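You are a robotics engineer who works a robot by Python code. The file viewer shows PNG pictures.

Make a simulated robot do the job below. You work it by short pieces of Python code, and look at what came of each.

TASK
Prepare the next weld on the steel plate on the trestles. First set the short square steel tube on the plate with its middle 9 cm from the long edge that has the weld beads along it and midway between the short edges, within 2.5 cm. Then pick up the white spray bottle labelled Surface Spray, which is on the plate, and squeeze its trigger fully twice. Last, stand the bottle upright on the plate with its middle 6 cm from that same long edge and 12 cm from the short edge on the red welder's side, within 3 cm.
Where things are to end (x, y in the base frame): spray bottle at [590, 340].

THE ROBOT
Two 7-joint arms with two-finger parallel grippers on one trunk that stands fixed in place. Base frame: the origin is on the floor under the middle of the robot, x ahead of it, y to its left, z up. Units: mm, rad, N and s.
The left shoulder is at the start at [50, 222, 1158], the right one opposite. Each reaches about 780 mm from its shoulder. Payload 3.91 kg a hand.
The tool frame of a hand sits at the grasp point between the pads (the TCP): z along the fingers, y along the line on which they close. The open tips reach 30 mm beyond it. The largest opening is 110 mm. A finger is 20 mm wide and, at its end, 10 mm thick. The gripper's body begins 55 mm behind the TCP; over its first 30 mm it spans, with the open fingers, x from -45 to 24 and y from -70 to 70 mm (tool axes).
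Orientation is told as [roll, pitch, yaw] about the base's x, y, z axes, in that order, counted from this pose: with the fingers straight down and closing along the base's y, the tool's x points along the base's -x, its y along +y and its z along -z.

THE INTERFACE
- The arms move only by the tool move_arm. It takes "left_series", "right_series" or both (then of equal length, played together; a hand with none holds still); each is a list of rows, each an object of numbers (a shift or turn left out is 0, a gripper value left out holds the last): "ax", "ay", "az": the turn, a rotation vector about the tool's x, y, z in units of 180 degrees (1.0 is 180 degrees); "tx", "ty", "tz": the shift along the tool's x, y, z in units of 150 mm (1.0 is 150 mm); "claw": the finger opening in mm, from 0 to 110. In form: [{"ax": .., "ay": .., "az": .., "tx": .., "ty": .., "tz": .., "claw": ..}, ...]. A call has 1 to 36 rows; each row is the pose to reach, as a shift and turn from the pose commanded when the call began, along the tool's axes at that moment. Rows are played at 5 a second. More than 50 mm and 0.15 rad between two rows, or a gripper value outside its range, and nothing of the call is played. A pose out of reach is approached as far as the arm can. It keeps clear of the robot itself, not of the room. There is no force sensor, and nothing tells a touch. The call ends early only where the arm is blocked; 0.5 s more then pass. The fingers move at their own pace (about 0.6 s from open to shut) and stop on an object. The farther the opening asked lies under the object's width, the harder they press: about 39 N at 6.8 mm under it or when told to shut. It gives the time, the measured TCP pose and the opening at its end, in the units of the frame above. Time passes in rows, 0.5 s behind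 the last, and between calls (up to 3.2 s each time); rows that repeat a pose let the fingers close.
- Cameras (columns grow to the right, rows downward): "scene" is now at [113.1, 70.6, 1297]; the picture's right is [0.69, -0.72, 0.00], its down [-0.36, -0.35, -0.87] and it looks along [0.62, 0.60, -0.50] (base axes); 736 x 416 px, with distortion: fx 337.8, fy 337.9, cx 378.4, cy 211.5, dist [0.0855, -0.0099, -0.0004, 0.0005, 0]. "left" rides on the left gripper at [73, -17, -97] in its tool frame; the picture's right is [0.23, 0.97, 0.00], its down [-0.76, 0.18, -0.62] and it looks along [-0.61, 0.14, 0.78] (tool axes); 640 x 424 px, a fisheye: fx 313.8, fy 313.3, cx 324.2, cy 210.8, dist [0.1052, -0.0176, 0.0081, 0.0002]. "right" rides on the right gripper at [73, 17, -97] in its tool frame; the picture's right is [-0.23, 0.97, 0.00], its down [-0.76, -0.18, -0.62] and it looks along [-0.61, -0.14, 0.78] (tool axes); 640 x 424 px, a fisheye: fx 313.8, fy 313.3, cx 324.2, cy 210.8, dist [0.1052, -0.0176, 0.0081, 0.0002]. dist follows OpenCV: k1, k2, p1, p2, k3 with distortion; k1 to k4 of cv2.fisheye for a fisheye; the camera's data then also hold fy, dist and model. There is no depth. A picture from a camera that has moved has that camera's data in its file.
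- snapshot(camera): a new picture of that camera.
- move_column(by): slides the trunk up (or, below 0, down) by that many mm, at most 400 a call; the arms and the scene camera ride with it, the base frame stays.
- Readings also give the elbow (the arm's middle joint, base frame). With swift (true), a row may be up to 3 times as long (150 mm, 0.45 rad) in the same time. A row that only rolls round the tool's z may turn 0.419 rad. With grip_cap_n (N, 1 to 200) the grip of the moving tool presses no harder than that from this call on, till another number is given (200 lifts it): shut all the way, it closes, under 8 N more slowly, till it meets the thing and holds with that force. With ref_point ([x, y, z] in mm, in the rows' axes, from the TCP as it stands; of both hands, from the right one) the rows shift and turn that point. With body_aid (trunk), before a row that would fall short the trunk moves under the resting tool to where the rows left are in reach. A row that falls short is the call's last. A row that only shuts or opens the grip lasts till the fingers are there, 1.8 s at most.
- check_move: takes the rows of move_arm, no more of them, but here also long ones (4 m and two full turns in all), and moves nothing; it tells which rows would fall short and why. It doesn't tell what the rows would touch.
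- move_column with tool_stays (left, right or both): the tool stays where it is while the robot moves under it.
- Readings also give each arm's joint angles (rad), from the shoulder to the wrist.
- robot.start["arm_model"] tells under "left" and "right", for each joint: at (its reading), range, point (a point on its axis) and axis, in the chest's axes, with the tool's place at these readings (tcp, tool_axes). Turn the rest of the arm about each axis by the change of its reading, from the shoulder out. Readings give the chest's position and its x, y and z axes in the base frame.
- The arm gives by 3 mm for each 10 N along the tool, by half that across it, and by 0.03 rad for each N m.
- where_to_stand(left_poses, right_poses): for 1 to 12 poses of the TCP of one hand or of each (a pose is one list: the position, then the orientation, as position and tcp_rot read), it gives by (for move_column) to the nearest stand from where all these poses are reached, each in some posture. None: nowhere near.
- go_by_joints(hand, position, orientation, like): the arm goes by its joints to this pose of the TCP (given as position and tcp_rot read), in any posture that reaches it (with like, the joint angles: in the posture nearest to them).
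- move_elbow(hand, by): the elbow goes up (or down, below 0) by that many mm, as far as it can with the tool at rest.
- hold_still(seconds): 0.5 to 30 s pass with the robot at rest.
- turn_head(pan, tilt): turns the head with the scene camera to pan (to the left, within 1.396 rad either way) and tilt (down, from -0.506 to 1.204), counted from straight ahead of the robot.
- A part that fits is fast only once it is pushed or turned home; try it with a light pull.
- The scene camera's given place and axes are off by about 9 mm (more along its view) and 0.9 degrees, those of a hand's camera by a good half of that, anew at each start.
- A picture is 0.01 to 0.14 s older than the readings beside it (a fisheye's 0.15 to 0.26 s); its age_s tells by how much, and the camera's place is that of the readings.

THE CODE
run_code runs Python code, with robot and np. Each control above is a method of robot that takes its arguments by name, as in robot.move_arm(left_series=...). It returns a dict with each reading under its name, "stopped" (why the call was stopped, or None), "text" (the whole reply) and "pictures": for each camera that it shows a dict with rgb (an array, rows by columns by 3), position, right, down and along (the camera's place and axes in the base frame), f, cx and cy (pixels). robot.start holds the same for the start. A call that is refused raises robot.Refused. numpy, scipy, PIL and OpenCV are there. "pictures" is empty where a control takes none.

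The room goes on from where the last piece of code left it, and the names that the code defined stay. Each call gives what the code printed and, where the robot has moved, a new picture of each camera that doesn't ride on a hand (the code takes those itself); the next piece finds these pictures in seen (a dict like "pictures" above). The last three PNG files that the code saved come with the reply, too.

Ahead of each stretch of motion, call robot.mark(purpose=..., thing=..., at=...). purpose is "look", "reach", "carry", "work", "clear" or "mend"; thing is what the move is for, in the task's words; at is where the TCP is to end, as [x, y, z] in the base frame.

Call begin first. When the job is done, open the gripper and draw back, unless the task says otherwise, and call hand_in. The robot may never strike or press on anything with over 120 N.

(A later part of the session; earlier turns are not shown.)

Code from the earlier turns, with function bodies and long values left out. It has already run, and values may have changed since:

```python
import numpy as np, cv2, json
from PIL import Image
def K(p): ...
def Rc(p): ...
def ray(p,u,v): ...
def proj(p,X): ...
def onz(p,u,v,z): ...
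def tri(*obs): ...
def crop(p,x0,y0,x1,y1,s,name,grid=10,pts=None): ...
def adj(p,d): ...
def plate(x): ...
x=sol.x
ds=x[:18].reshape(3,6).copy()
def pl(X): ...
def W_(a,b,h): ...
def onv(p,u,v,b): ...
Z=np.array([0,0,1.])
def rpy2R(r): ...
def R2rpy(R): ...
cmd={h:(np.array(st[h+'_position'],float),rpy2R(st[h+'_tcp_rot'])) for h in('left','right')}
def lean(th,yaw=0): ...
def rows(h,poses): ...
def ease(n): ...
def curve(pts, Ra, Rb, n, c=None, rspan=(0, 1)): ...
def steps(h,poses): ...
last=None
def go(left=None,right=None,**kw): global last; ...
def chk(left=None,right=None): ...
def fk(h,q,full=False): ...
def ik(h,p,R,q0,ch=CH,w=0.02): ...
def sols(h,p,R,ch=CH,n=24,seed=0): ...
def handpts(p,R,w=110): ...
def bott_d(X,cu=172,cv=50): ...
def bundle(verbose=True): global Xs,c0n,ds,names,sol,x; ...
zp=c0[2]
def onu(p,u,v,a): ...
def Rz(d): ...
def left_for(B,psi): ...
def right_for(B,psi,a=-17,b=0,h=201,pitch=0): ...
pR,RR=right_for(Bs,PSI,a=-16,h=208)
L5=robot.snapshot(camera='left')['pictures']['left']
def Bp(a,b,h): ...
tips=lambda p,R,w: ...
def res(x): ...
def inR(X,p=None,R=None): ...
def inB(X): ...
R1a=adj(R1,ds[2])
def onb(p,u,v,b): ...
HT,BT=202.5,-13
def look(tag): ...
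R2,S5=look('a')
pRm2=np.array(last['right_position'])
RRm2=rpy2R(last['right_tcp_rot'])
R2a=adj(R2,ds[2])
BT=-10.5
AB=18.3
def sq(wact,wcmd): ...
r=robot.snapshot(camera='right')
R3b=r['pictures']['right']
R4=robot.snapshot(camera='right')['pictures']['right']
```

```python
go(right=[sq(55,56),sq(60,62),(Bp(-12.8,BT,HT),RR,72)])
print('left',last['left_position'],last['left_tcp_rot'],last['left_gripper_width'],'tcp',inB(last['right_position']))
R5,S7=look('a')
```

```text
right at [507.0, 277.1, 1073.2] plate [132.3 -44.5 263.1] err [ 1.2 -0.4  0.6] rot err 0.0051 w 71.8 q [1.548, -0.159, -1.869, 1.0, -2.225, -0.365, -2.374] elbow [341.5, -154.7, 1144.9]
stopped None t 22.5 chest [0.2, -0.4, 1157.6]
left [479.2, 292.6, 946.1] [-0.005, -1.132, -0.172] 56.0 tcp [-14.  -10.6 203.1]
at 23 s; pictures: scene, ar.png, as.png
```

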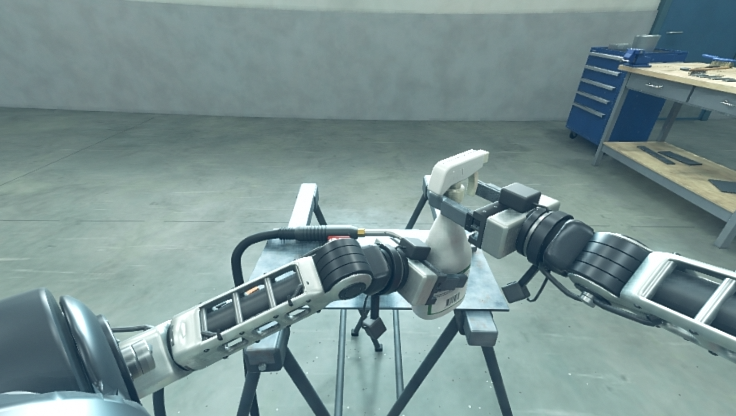

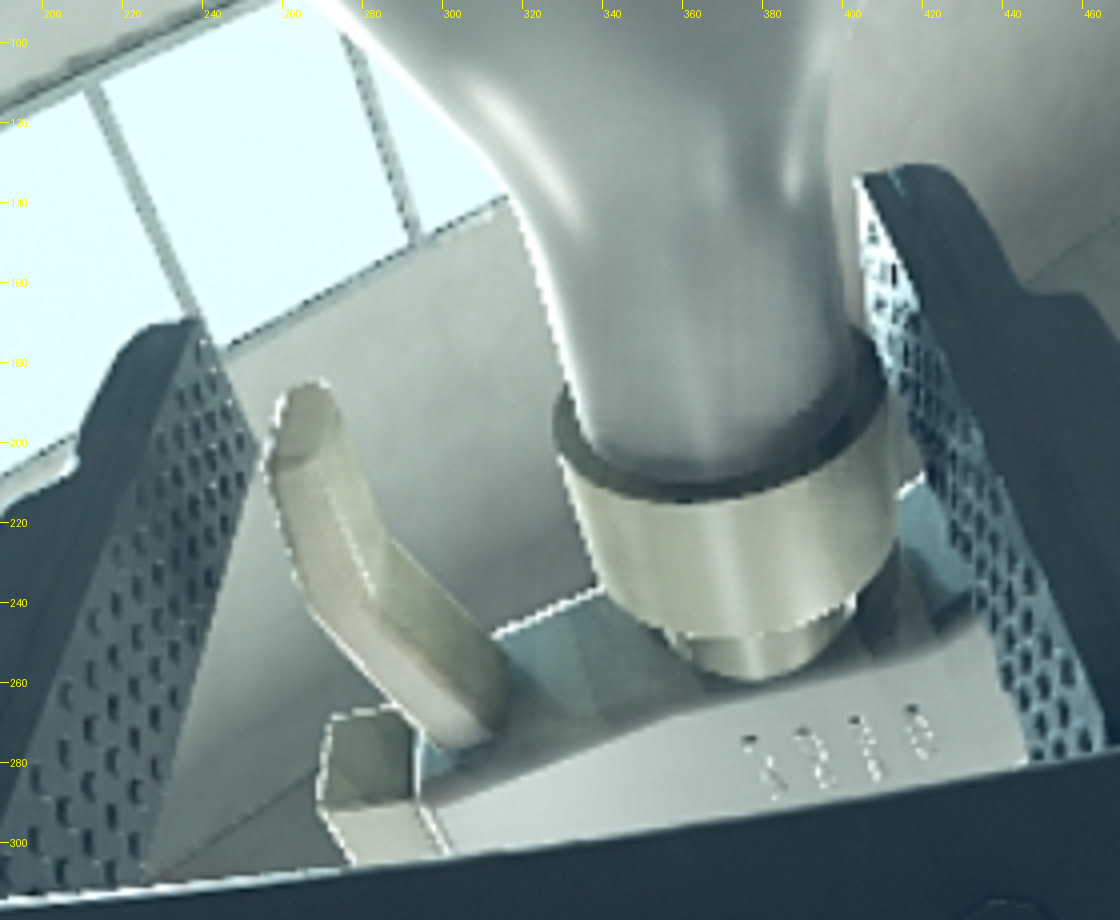

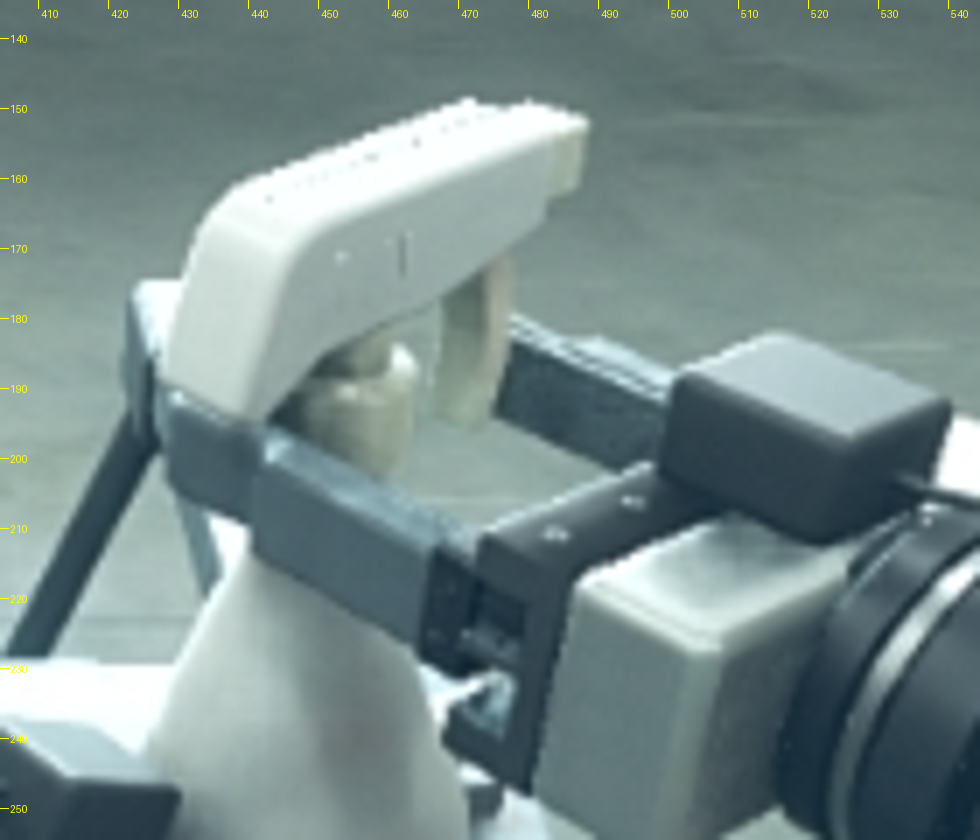

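```python
robot.mark(purpose='work',thing='trigger of the spray bottle',at=[float(a) for a in sq(50,0)[0].round()])
go(right=[sq(60,63),sq(55,56),sq(51,49),sq(50,0),sq(50,0)])
print('left',last['left_position'],last['left_tcp_rot'],last['left_gripper_width'],'tcp',inB(last['right_position']))
R6=robot.snapshot(camera='right')['pictures']['right']
crop(R6,240,160,410,320,6,'b.png',grid=10)
```

```text
right at [501.1, 278.0, 1072.9] plate [137.1 -48.1 262.8] err [ 1.3 -0.5  0.3] rot err 0.0092 w 51.5 q [1.538, -0.147, -1.845, 1.037, -2.218, -0.337, -2.403] elbow [342.0, -158.5, 1140.9]
stopped None t 24.0 chest [0.2, -0.5, 1157.6]
left [481.8, 292.4, 948.1] [0.004, -1.136, -0.177] 56.0 tcp [ -8.1 -10.8 202.8]
at 24 s; pictures: scene, b.png
```

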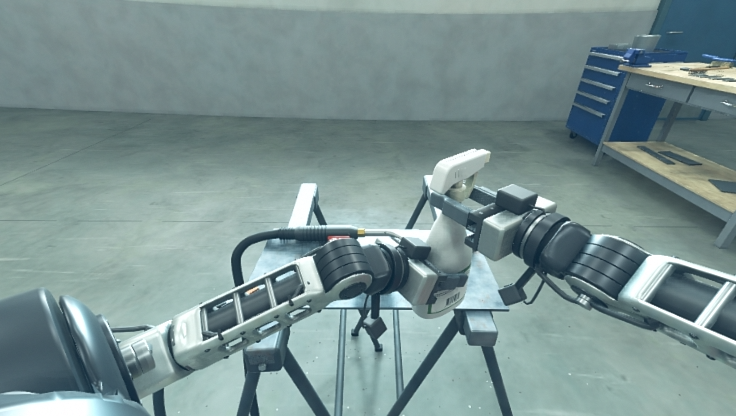

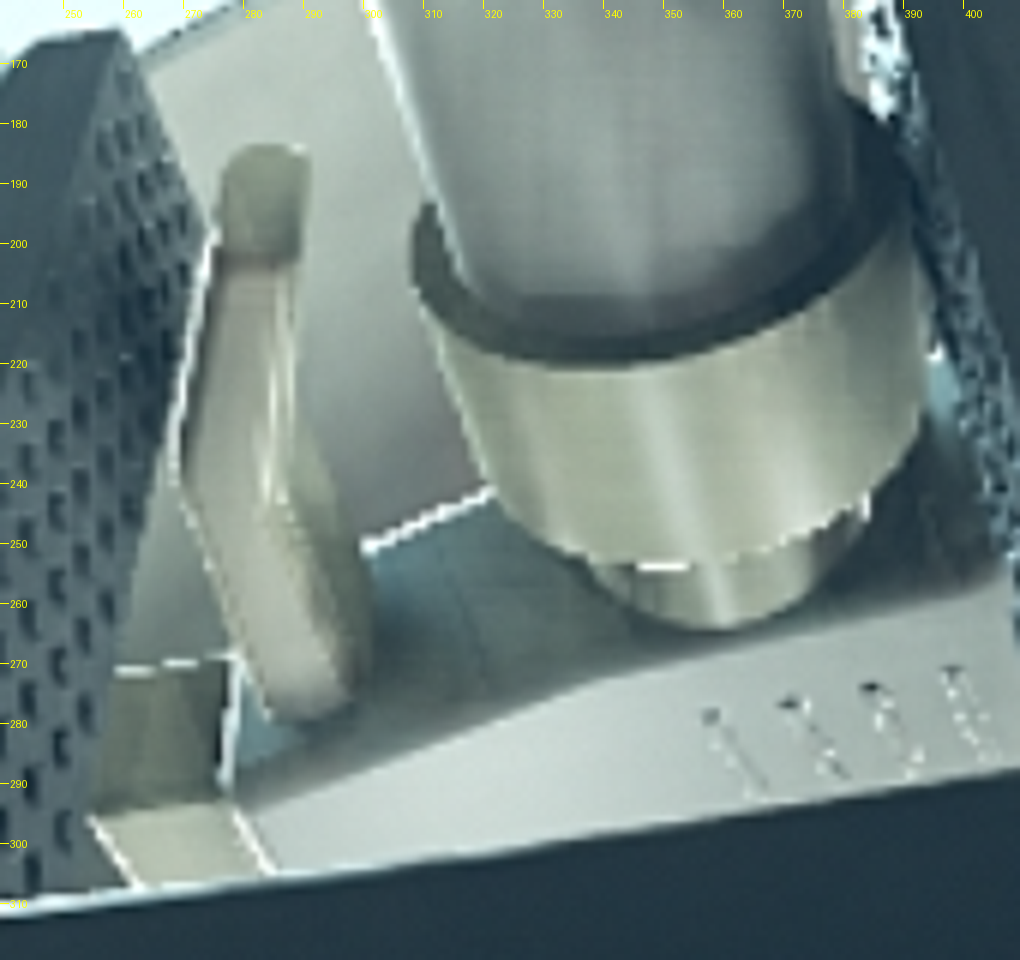

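```python
pOut=Bp(-14,-170,HT+3)
robot.mark(purpose='clear',thing='trigger of the spray bottle',at=[float(a) for a in pOut.round()])
p1=Bp(-12,BT,HT)
path=[sq(55,56),sq(59,64),(p1,RR,78)]+curve([p1,Bp(-12,-90,HT),pOut],RR,RR,8,c=78)
print(steps('right',path)); go(right=path)
print('left',last['left_position'],last['left_tcp_rot'],last['left_gripper_width'])
L7=robot.snapshot(camera='left')['pictures']['left']
Image.fromarray(np.hstack([L5['rgb'][:,180:480],L7['rgb'][:,180:480]])).resize((1200,848),Image.BICUBIC).save('b.png')
Bf=np.array([589.7,341.3,zp]); pF,RF=left_for(Bf,8); pF=pF-Z*1.6
wl=curve([cmd['left'][0],cmd['left'][0]+np.array([45,25,0]),pF+Z*65,pF],cmd['left'][1],RF,13,rspan=(0,.8))
print(steps('left',wl))
pAway=pF-RF[:,2]*150+Z*25
chk(left=wl+[(pF-RF[:,2]*80,RF,None),(pAway,RF,None)])
for p,R,_ in wl[5:]:
    H=handpts(p,R,56); print(pl(p),'cam vmax',max(pl(h)[1] for h in H[-8:]),'low',(H[:,2].min()-zp).round())
```

```text
(np.float64(30.5), 0.0)
right at [480.9, 120.4, 1075.7] plate [  40.2 -174.   265.6] err [1.3 0.3 0.1] rot err 0.0044 w 77.8 q [1.553, 0.401, -1.812, 1.607, -2.253, -0.309, -2.505] elbow [331.5, -320.6, 1146.6]
stopped None t 26.7 chest [0.1, -0.5, 1157.6]
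left [479.8, 293.8, 947.0] [0.006, -1.135, -0.176] 56.0
(np.float64(17.3), 0.071)
every row is in reach
[144.2  13.2 133.9] cam vmax -21.4 low 76.0
[140.4  28.5 128.6] cam vmax 1.0 low 71.0
[137.3  40.9 120.4] cam vmax 20.6 low 62.0
[135.2  49.6 109.7] cam vmax 35.9 low 52.0
[134.   54.6  97.8] cam vmax 41.8 low 40.0
[133.5  56.7  86.9] cam vmax 44.0 low 29.0
[133.3  57.3  79.2] cam vmax 44.5 low 21.0
[133.3  57.3  76.4] cam vmax 44.5 low 18.0
at 27 s; pictures: scene, b.png
```

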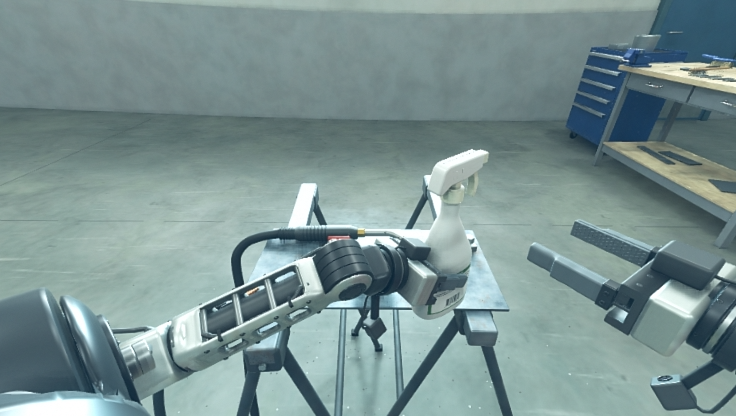

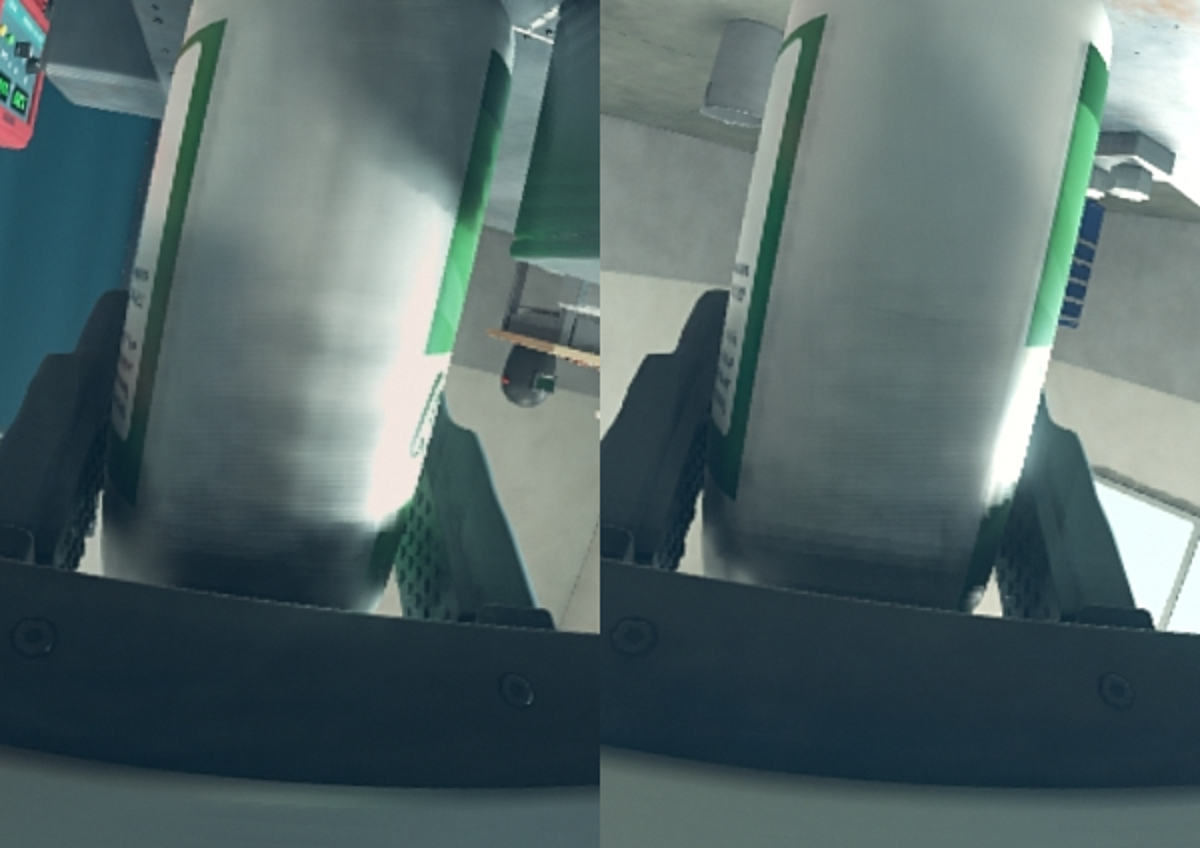

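```python
pF,RF=left_for(Bf,8); pF=pF-Z*1.0
wl=curve([cmd['left'][0],cmd['left'][0]+np.array([45,25,0]),pF+Z*60,pF],cmd['left'][1],RF,13,rspan=(0,.8))
robot.mark(purpose='carry',thing='white spray bottle',at=[float(a) for a in pF.round()])
go(left=wl,grip_cap_n=200)
L8=robot.snapshot(camera='left')['pictures']['left']; S8=robot.snapshot(camera='scene')['pictures']['scene']
crop(L8,0,0,640,424,2,'a.png',grid=40); crop(S8,330,150,520,325,6,'b.png')
```

```text
left at [578.3, 350.0, 887.8] plate [133.2  57.4  77.7] err [ 0.2 -0.   0.7] rot err 0.0047 w 56.0 q [0.433, 0.846, -0.34, 1.293, 1.803, -0.756, -1.052] elbow [152.8, 440.7, 978.9]
stopped None t 29.7 chest [-0.1, -0.6, 1157.7]
at 30 s; pictures: scene, a.png, b.png
```

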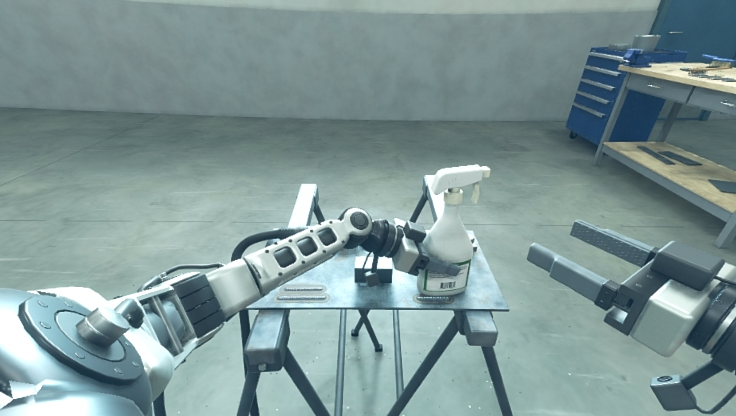

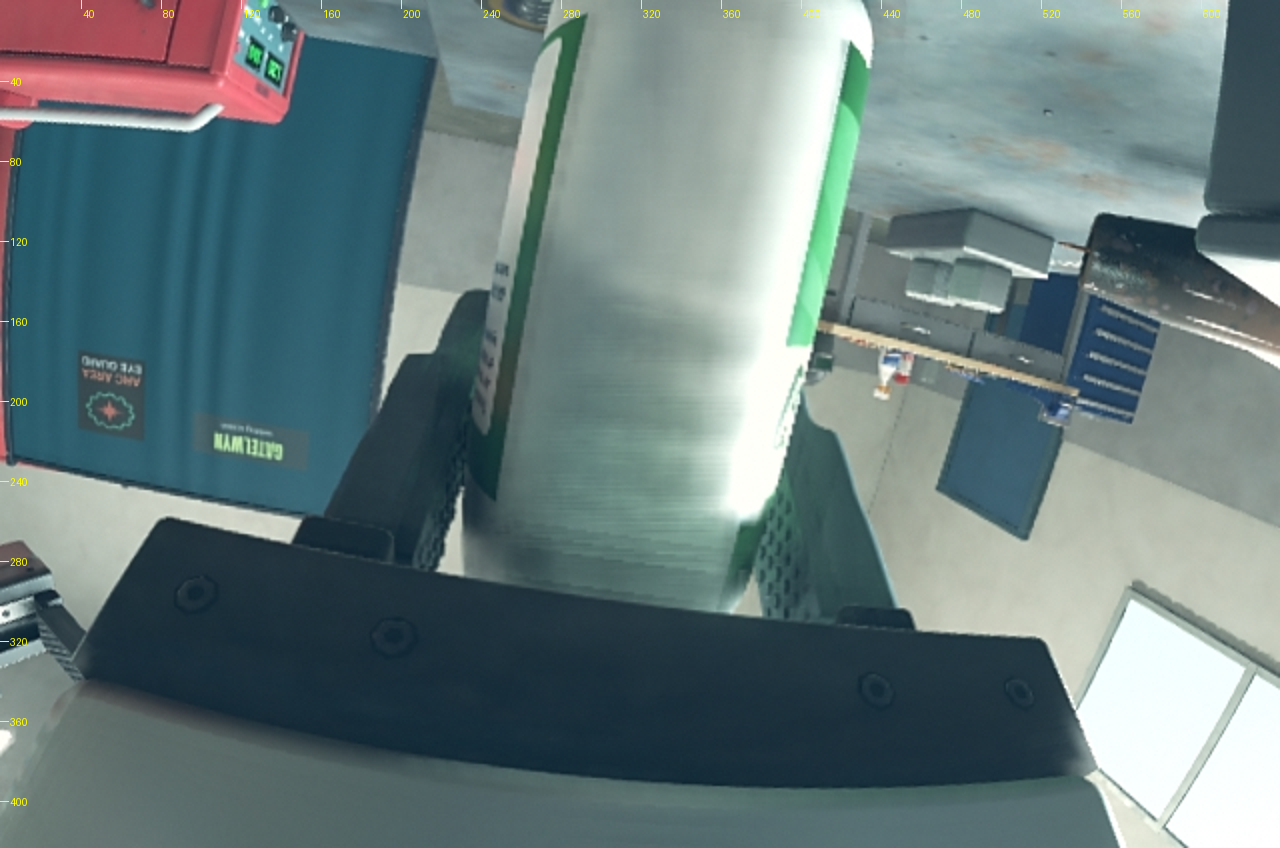

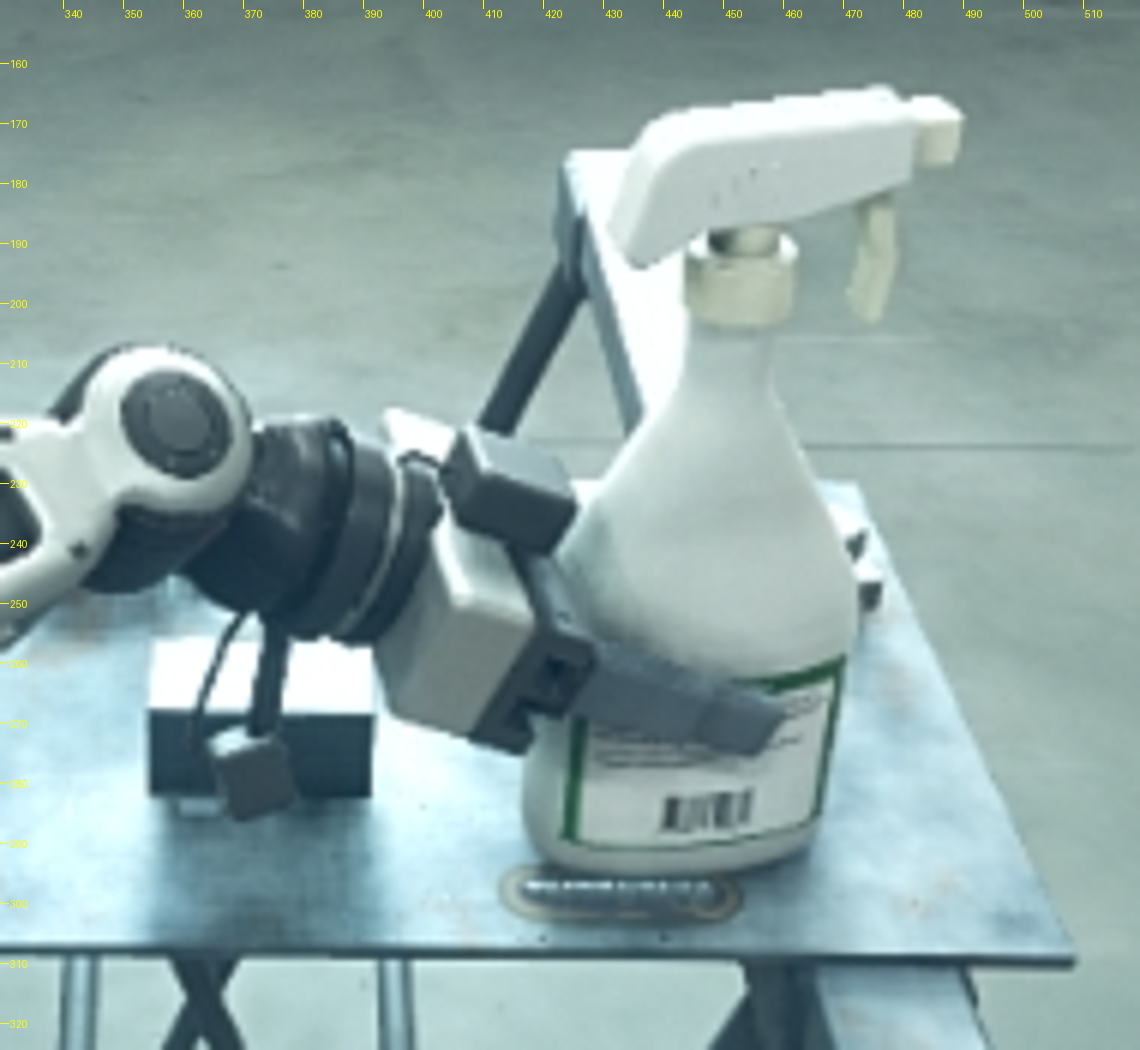

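```python
pAway=pF-RF[:,2]*150+Z*45
robot.mark(purpose='clear',thing='white spray bottle',at=[float(a) for a in pAway.round()])
path=[(pF,RF,90)]+curve([pF,pF-RF[:,2]*100,pAway],RF,RF,9,c=90)
print(steps('left',path)); chk(left=path); go(left=path)
L9=robot.snapshot(camera='left')['pictures']['left']; S9=robot.snapshot(camera='scene')['pictures']['scene']
crop(L9,0,0,640,424,2,'a.png',grid=40); crop(S9,330,150,520,325,6,'b.png')
```

```text
(np.float64(30.2), 0.0)
every row is in reach
left at [467.5, 432.7, 995.8] plate [270.1  37.8 185.7] err [-1.9  1.1  0.3] rot err 0.001 w 89.7 q [-0.274, 1.241, 0.33, 1.641, 2.145, -0.829, -1.026] elbow [42.5, 505.8, 1065.2]
stopped None t 32.3 chest [-0.4, -0.8, 1157.9]
at 32 s; pictures: scene, a.png, b.png
```

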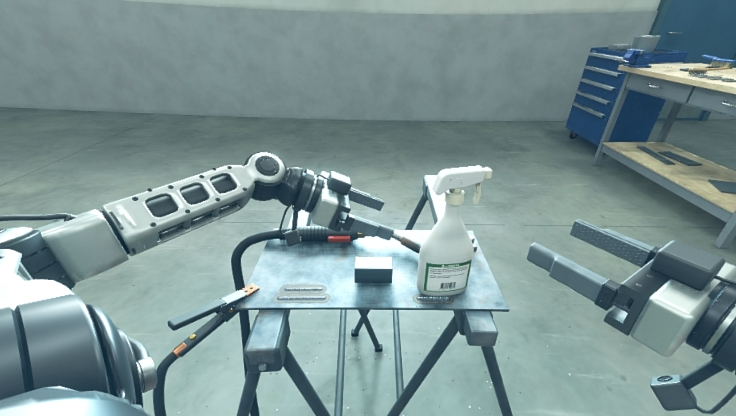

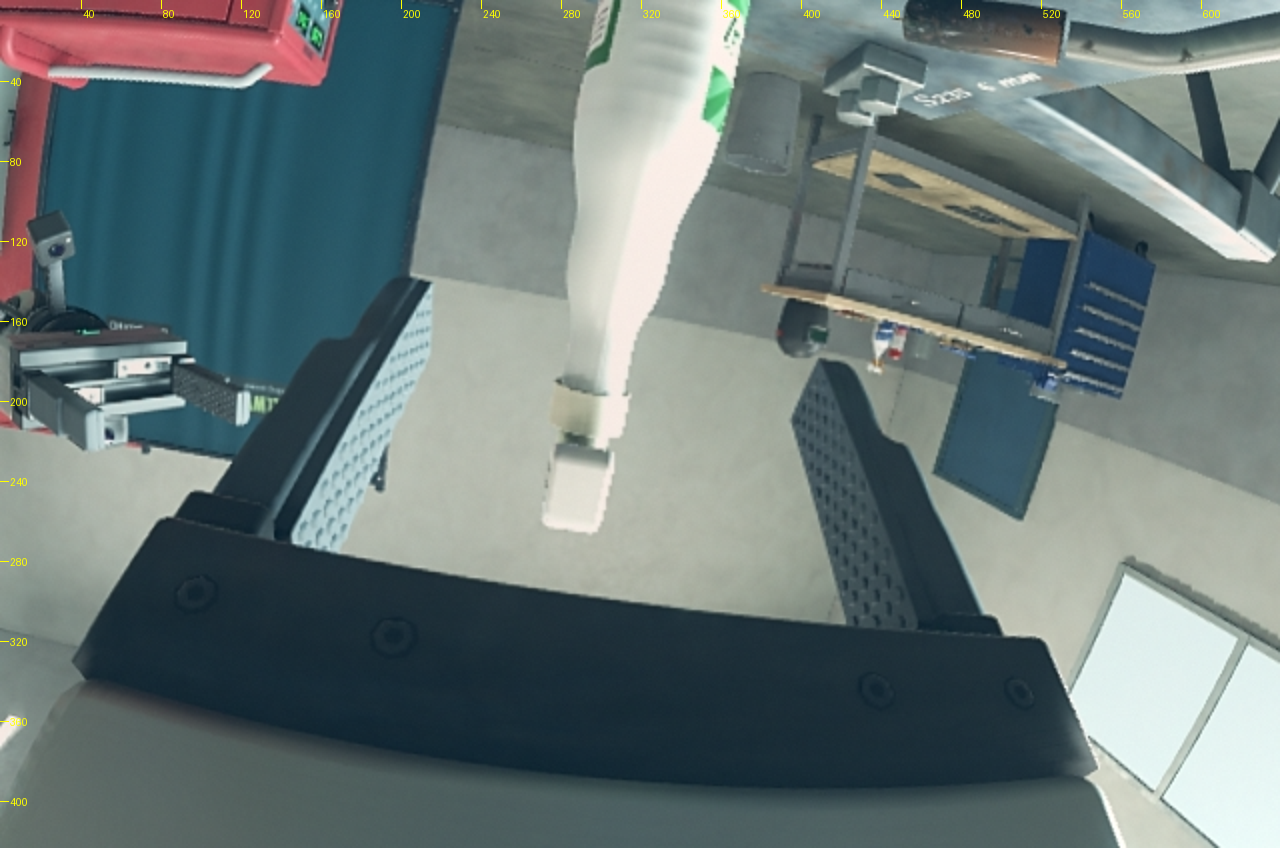

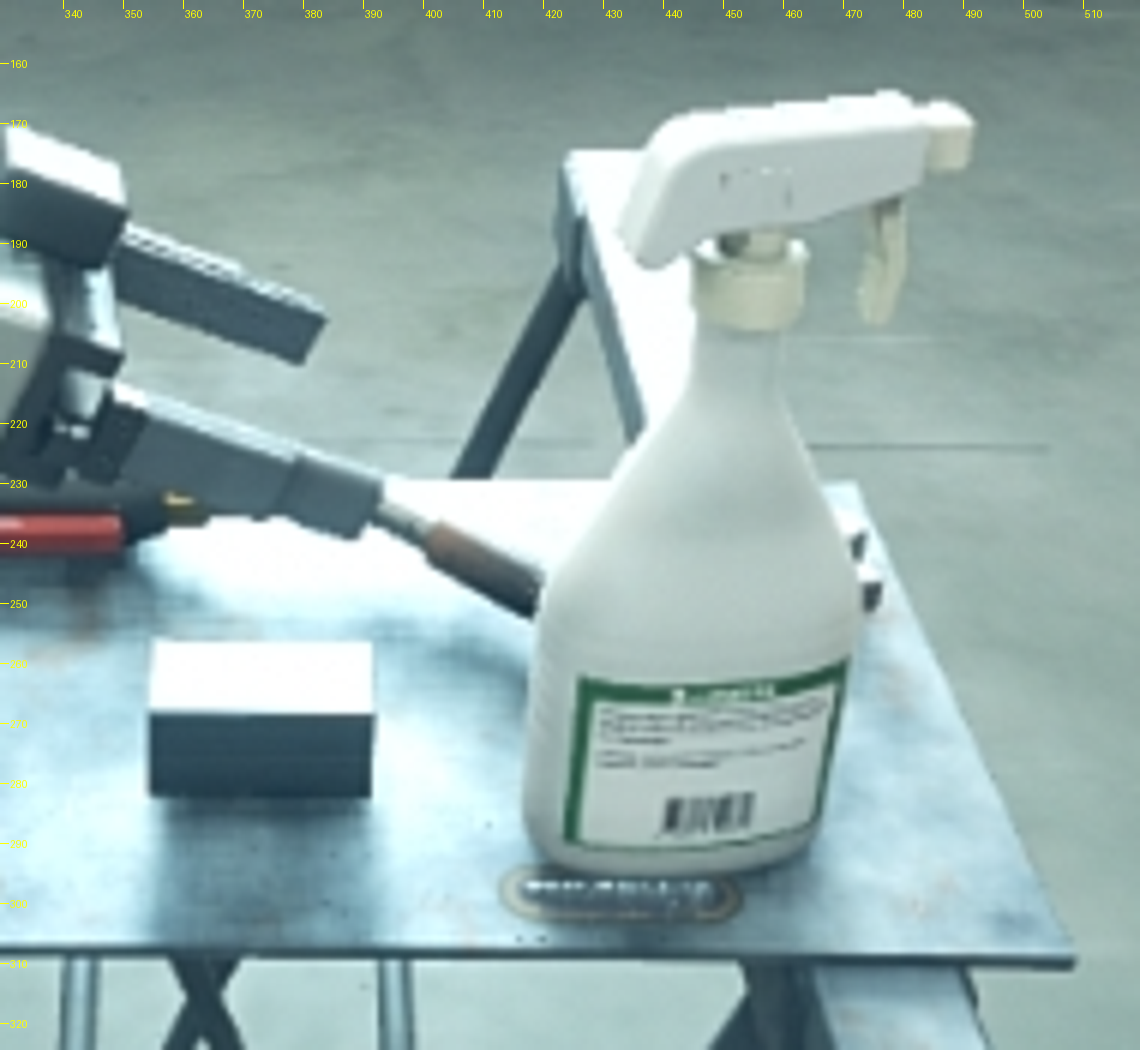

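```python
c0,u0,v0,Ln,W=plate(x[18:24]); zp=c0[2]
S9a,L9a=adj(S9,ds[0]),adj(L9,ds[1])
a,b=pl(onz(S9a,354.4,282.3,zp)),pl(onz(S9a,391.4,282.3,zp))
print('tube near bottom corners',a,b,'middle u',(a[0]+b[0])/2,'(want',round(Ln/2,1),') v',(a[1]+b[1])/2+20)
print('plate corner check',pl(onz(S9a,508.6,308.9,zp)))
X,e=tri((S9a,454.5,197),(L9a,295,207)); print('collar',X,pl(X),e)
print('base front',pl(onz(S9a,442,295,zp)))
```

```text
tube near bottom corners [302.1  70.2   0. ] [223.5  71.1   0. ] middle u 262.8 (want 262.9 ) v 90.65
plate corner check [0.2 0.9 0. ]
collar [ 585.   341.3 1026.3] [121.4  56.8 217.8] [4.2, 4.2]
base front [122.1  35.1   0. ]
at 32 s; pictures: none, as the robot has not moved
```

Request:
hand_in()

```text
Handed in.
```

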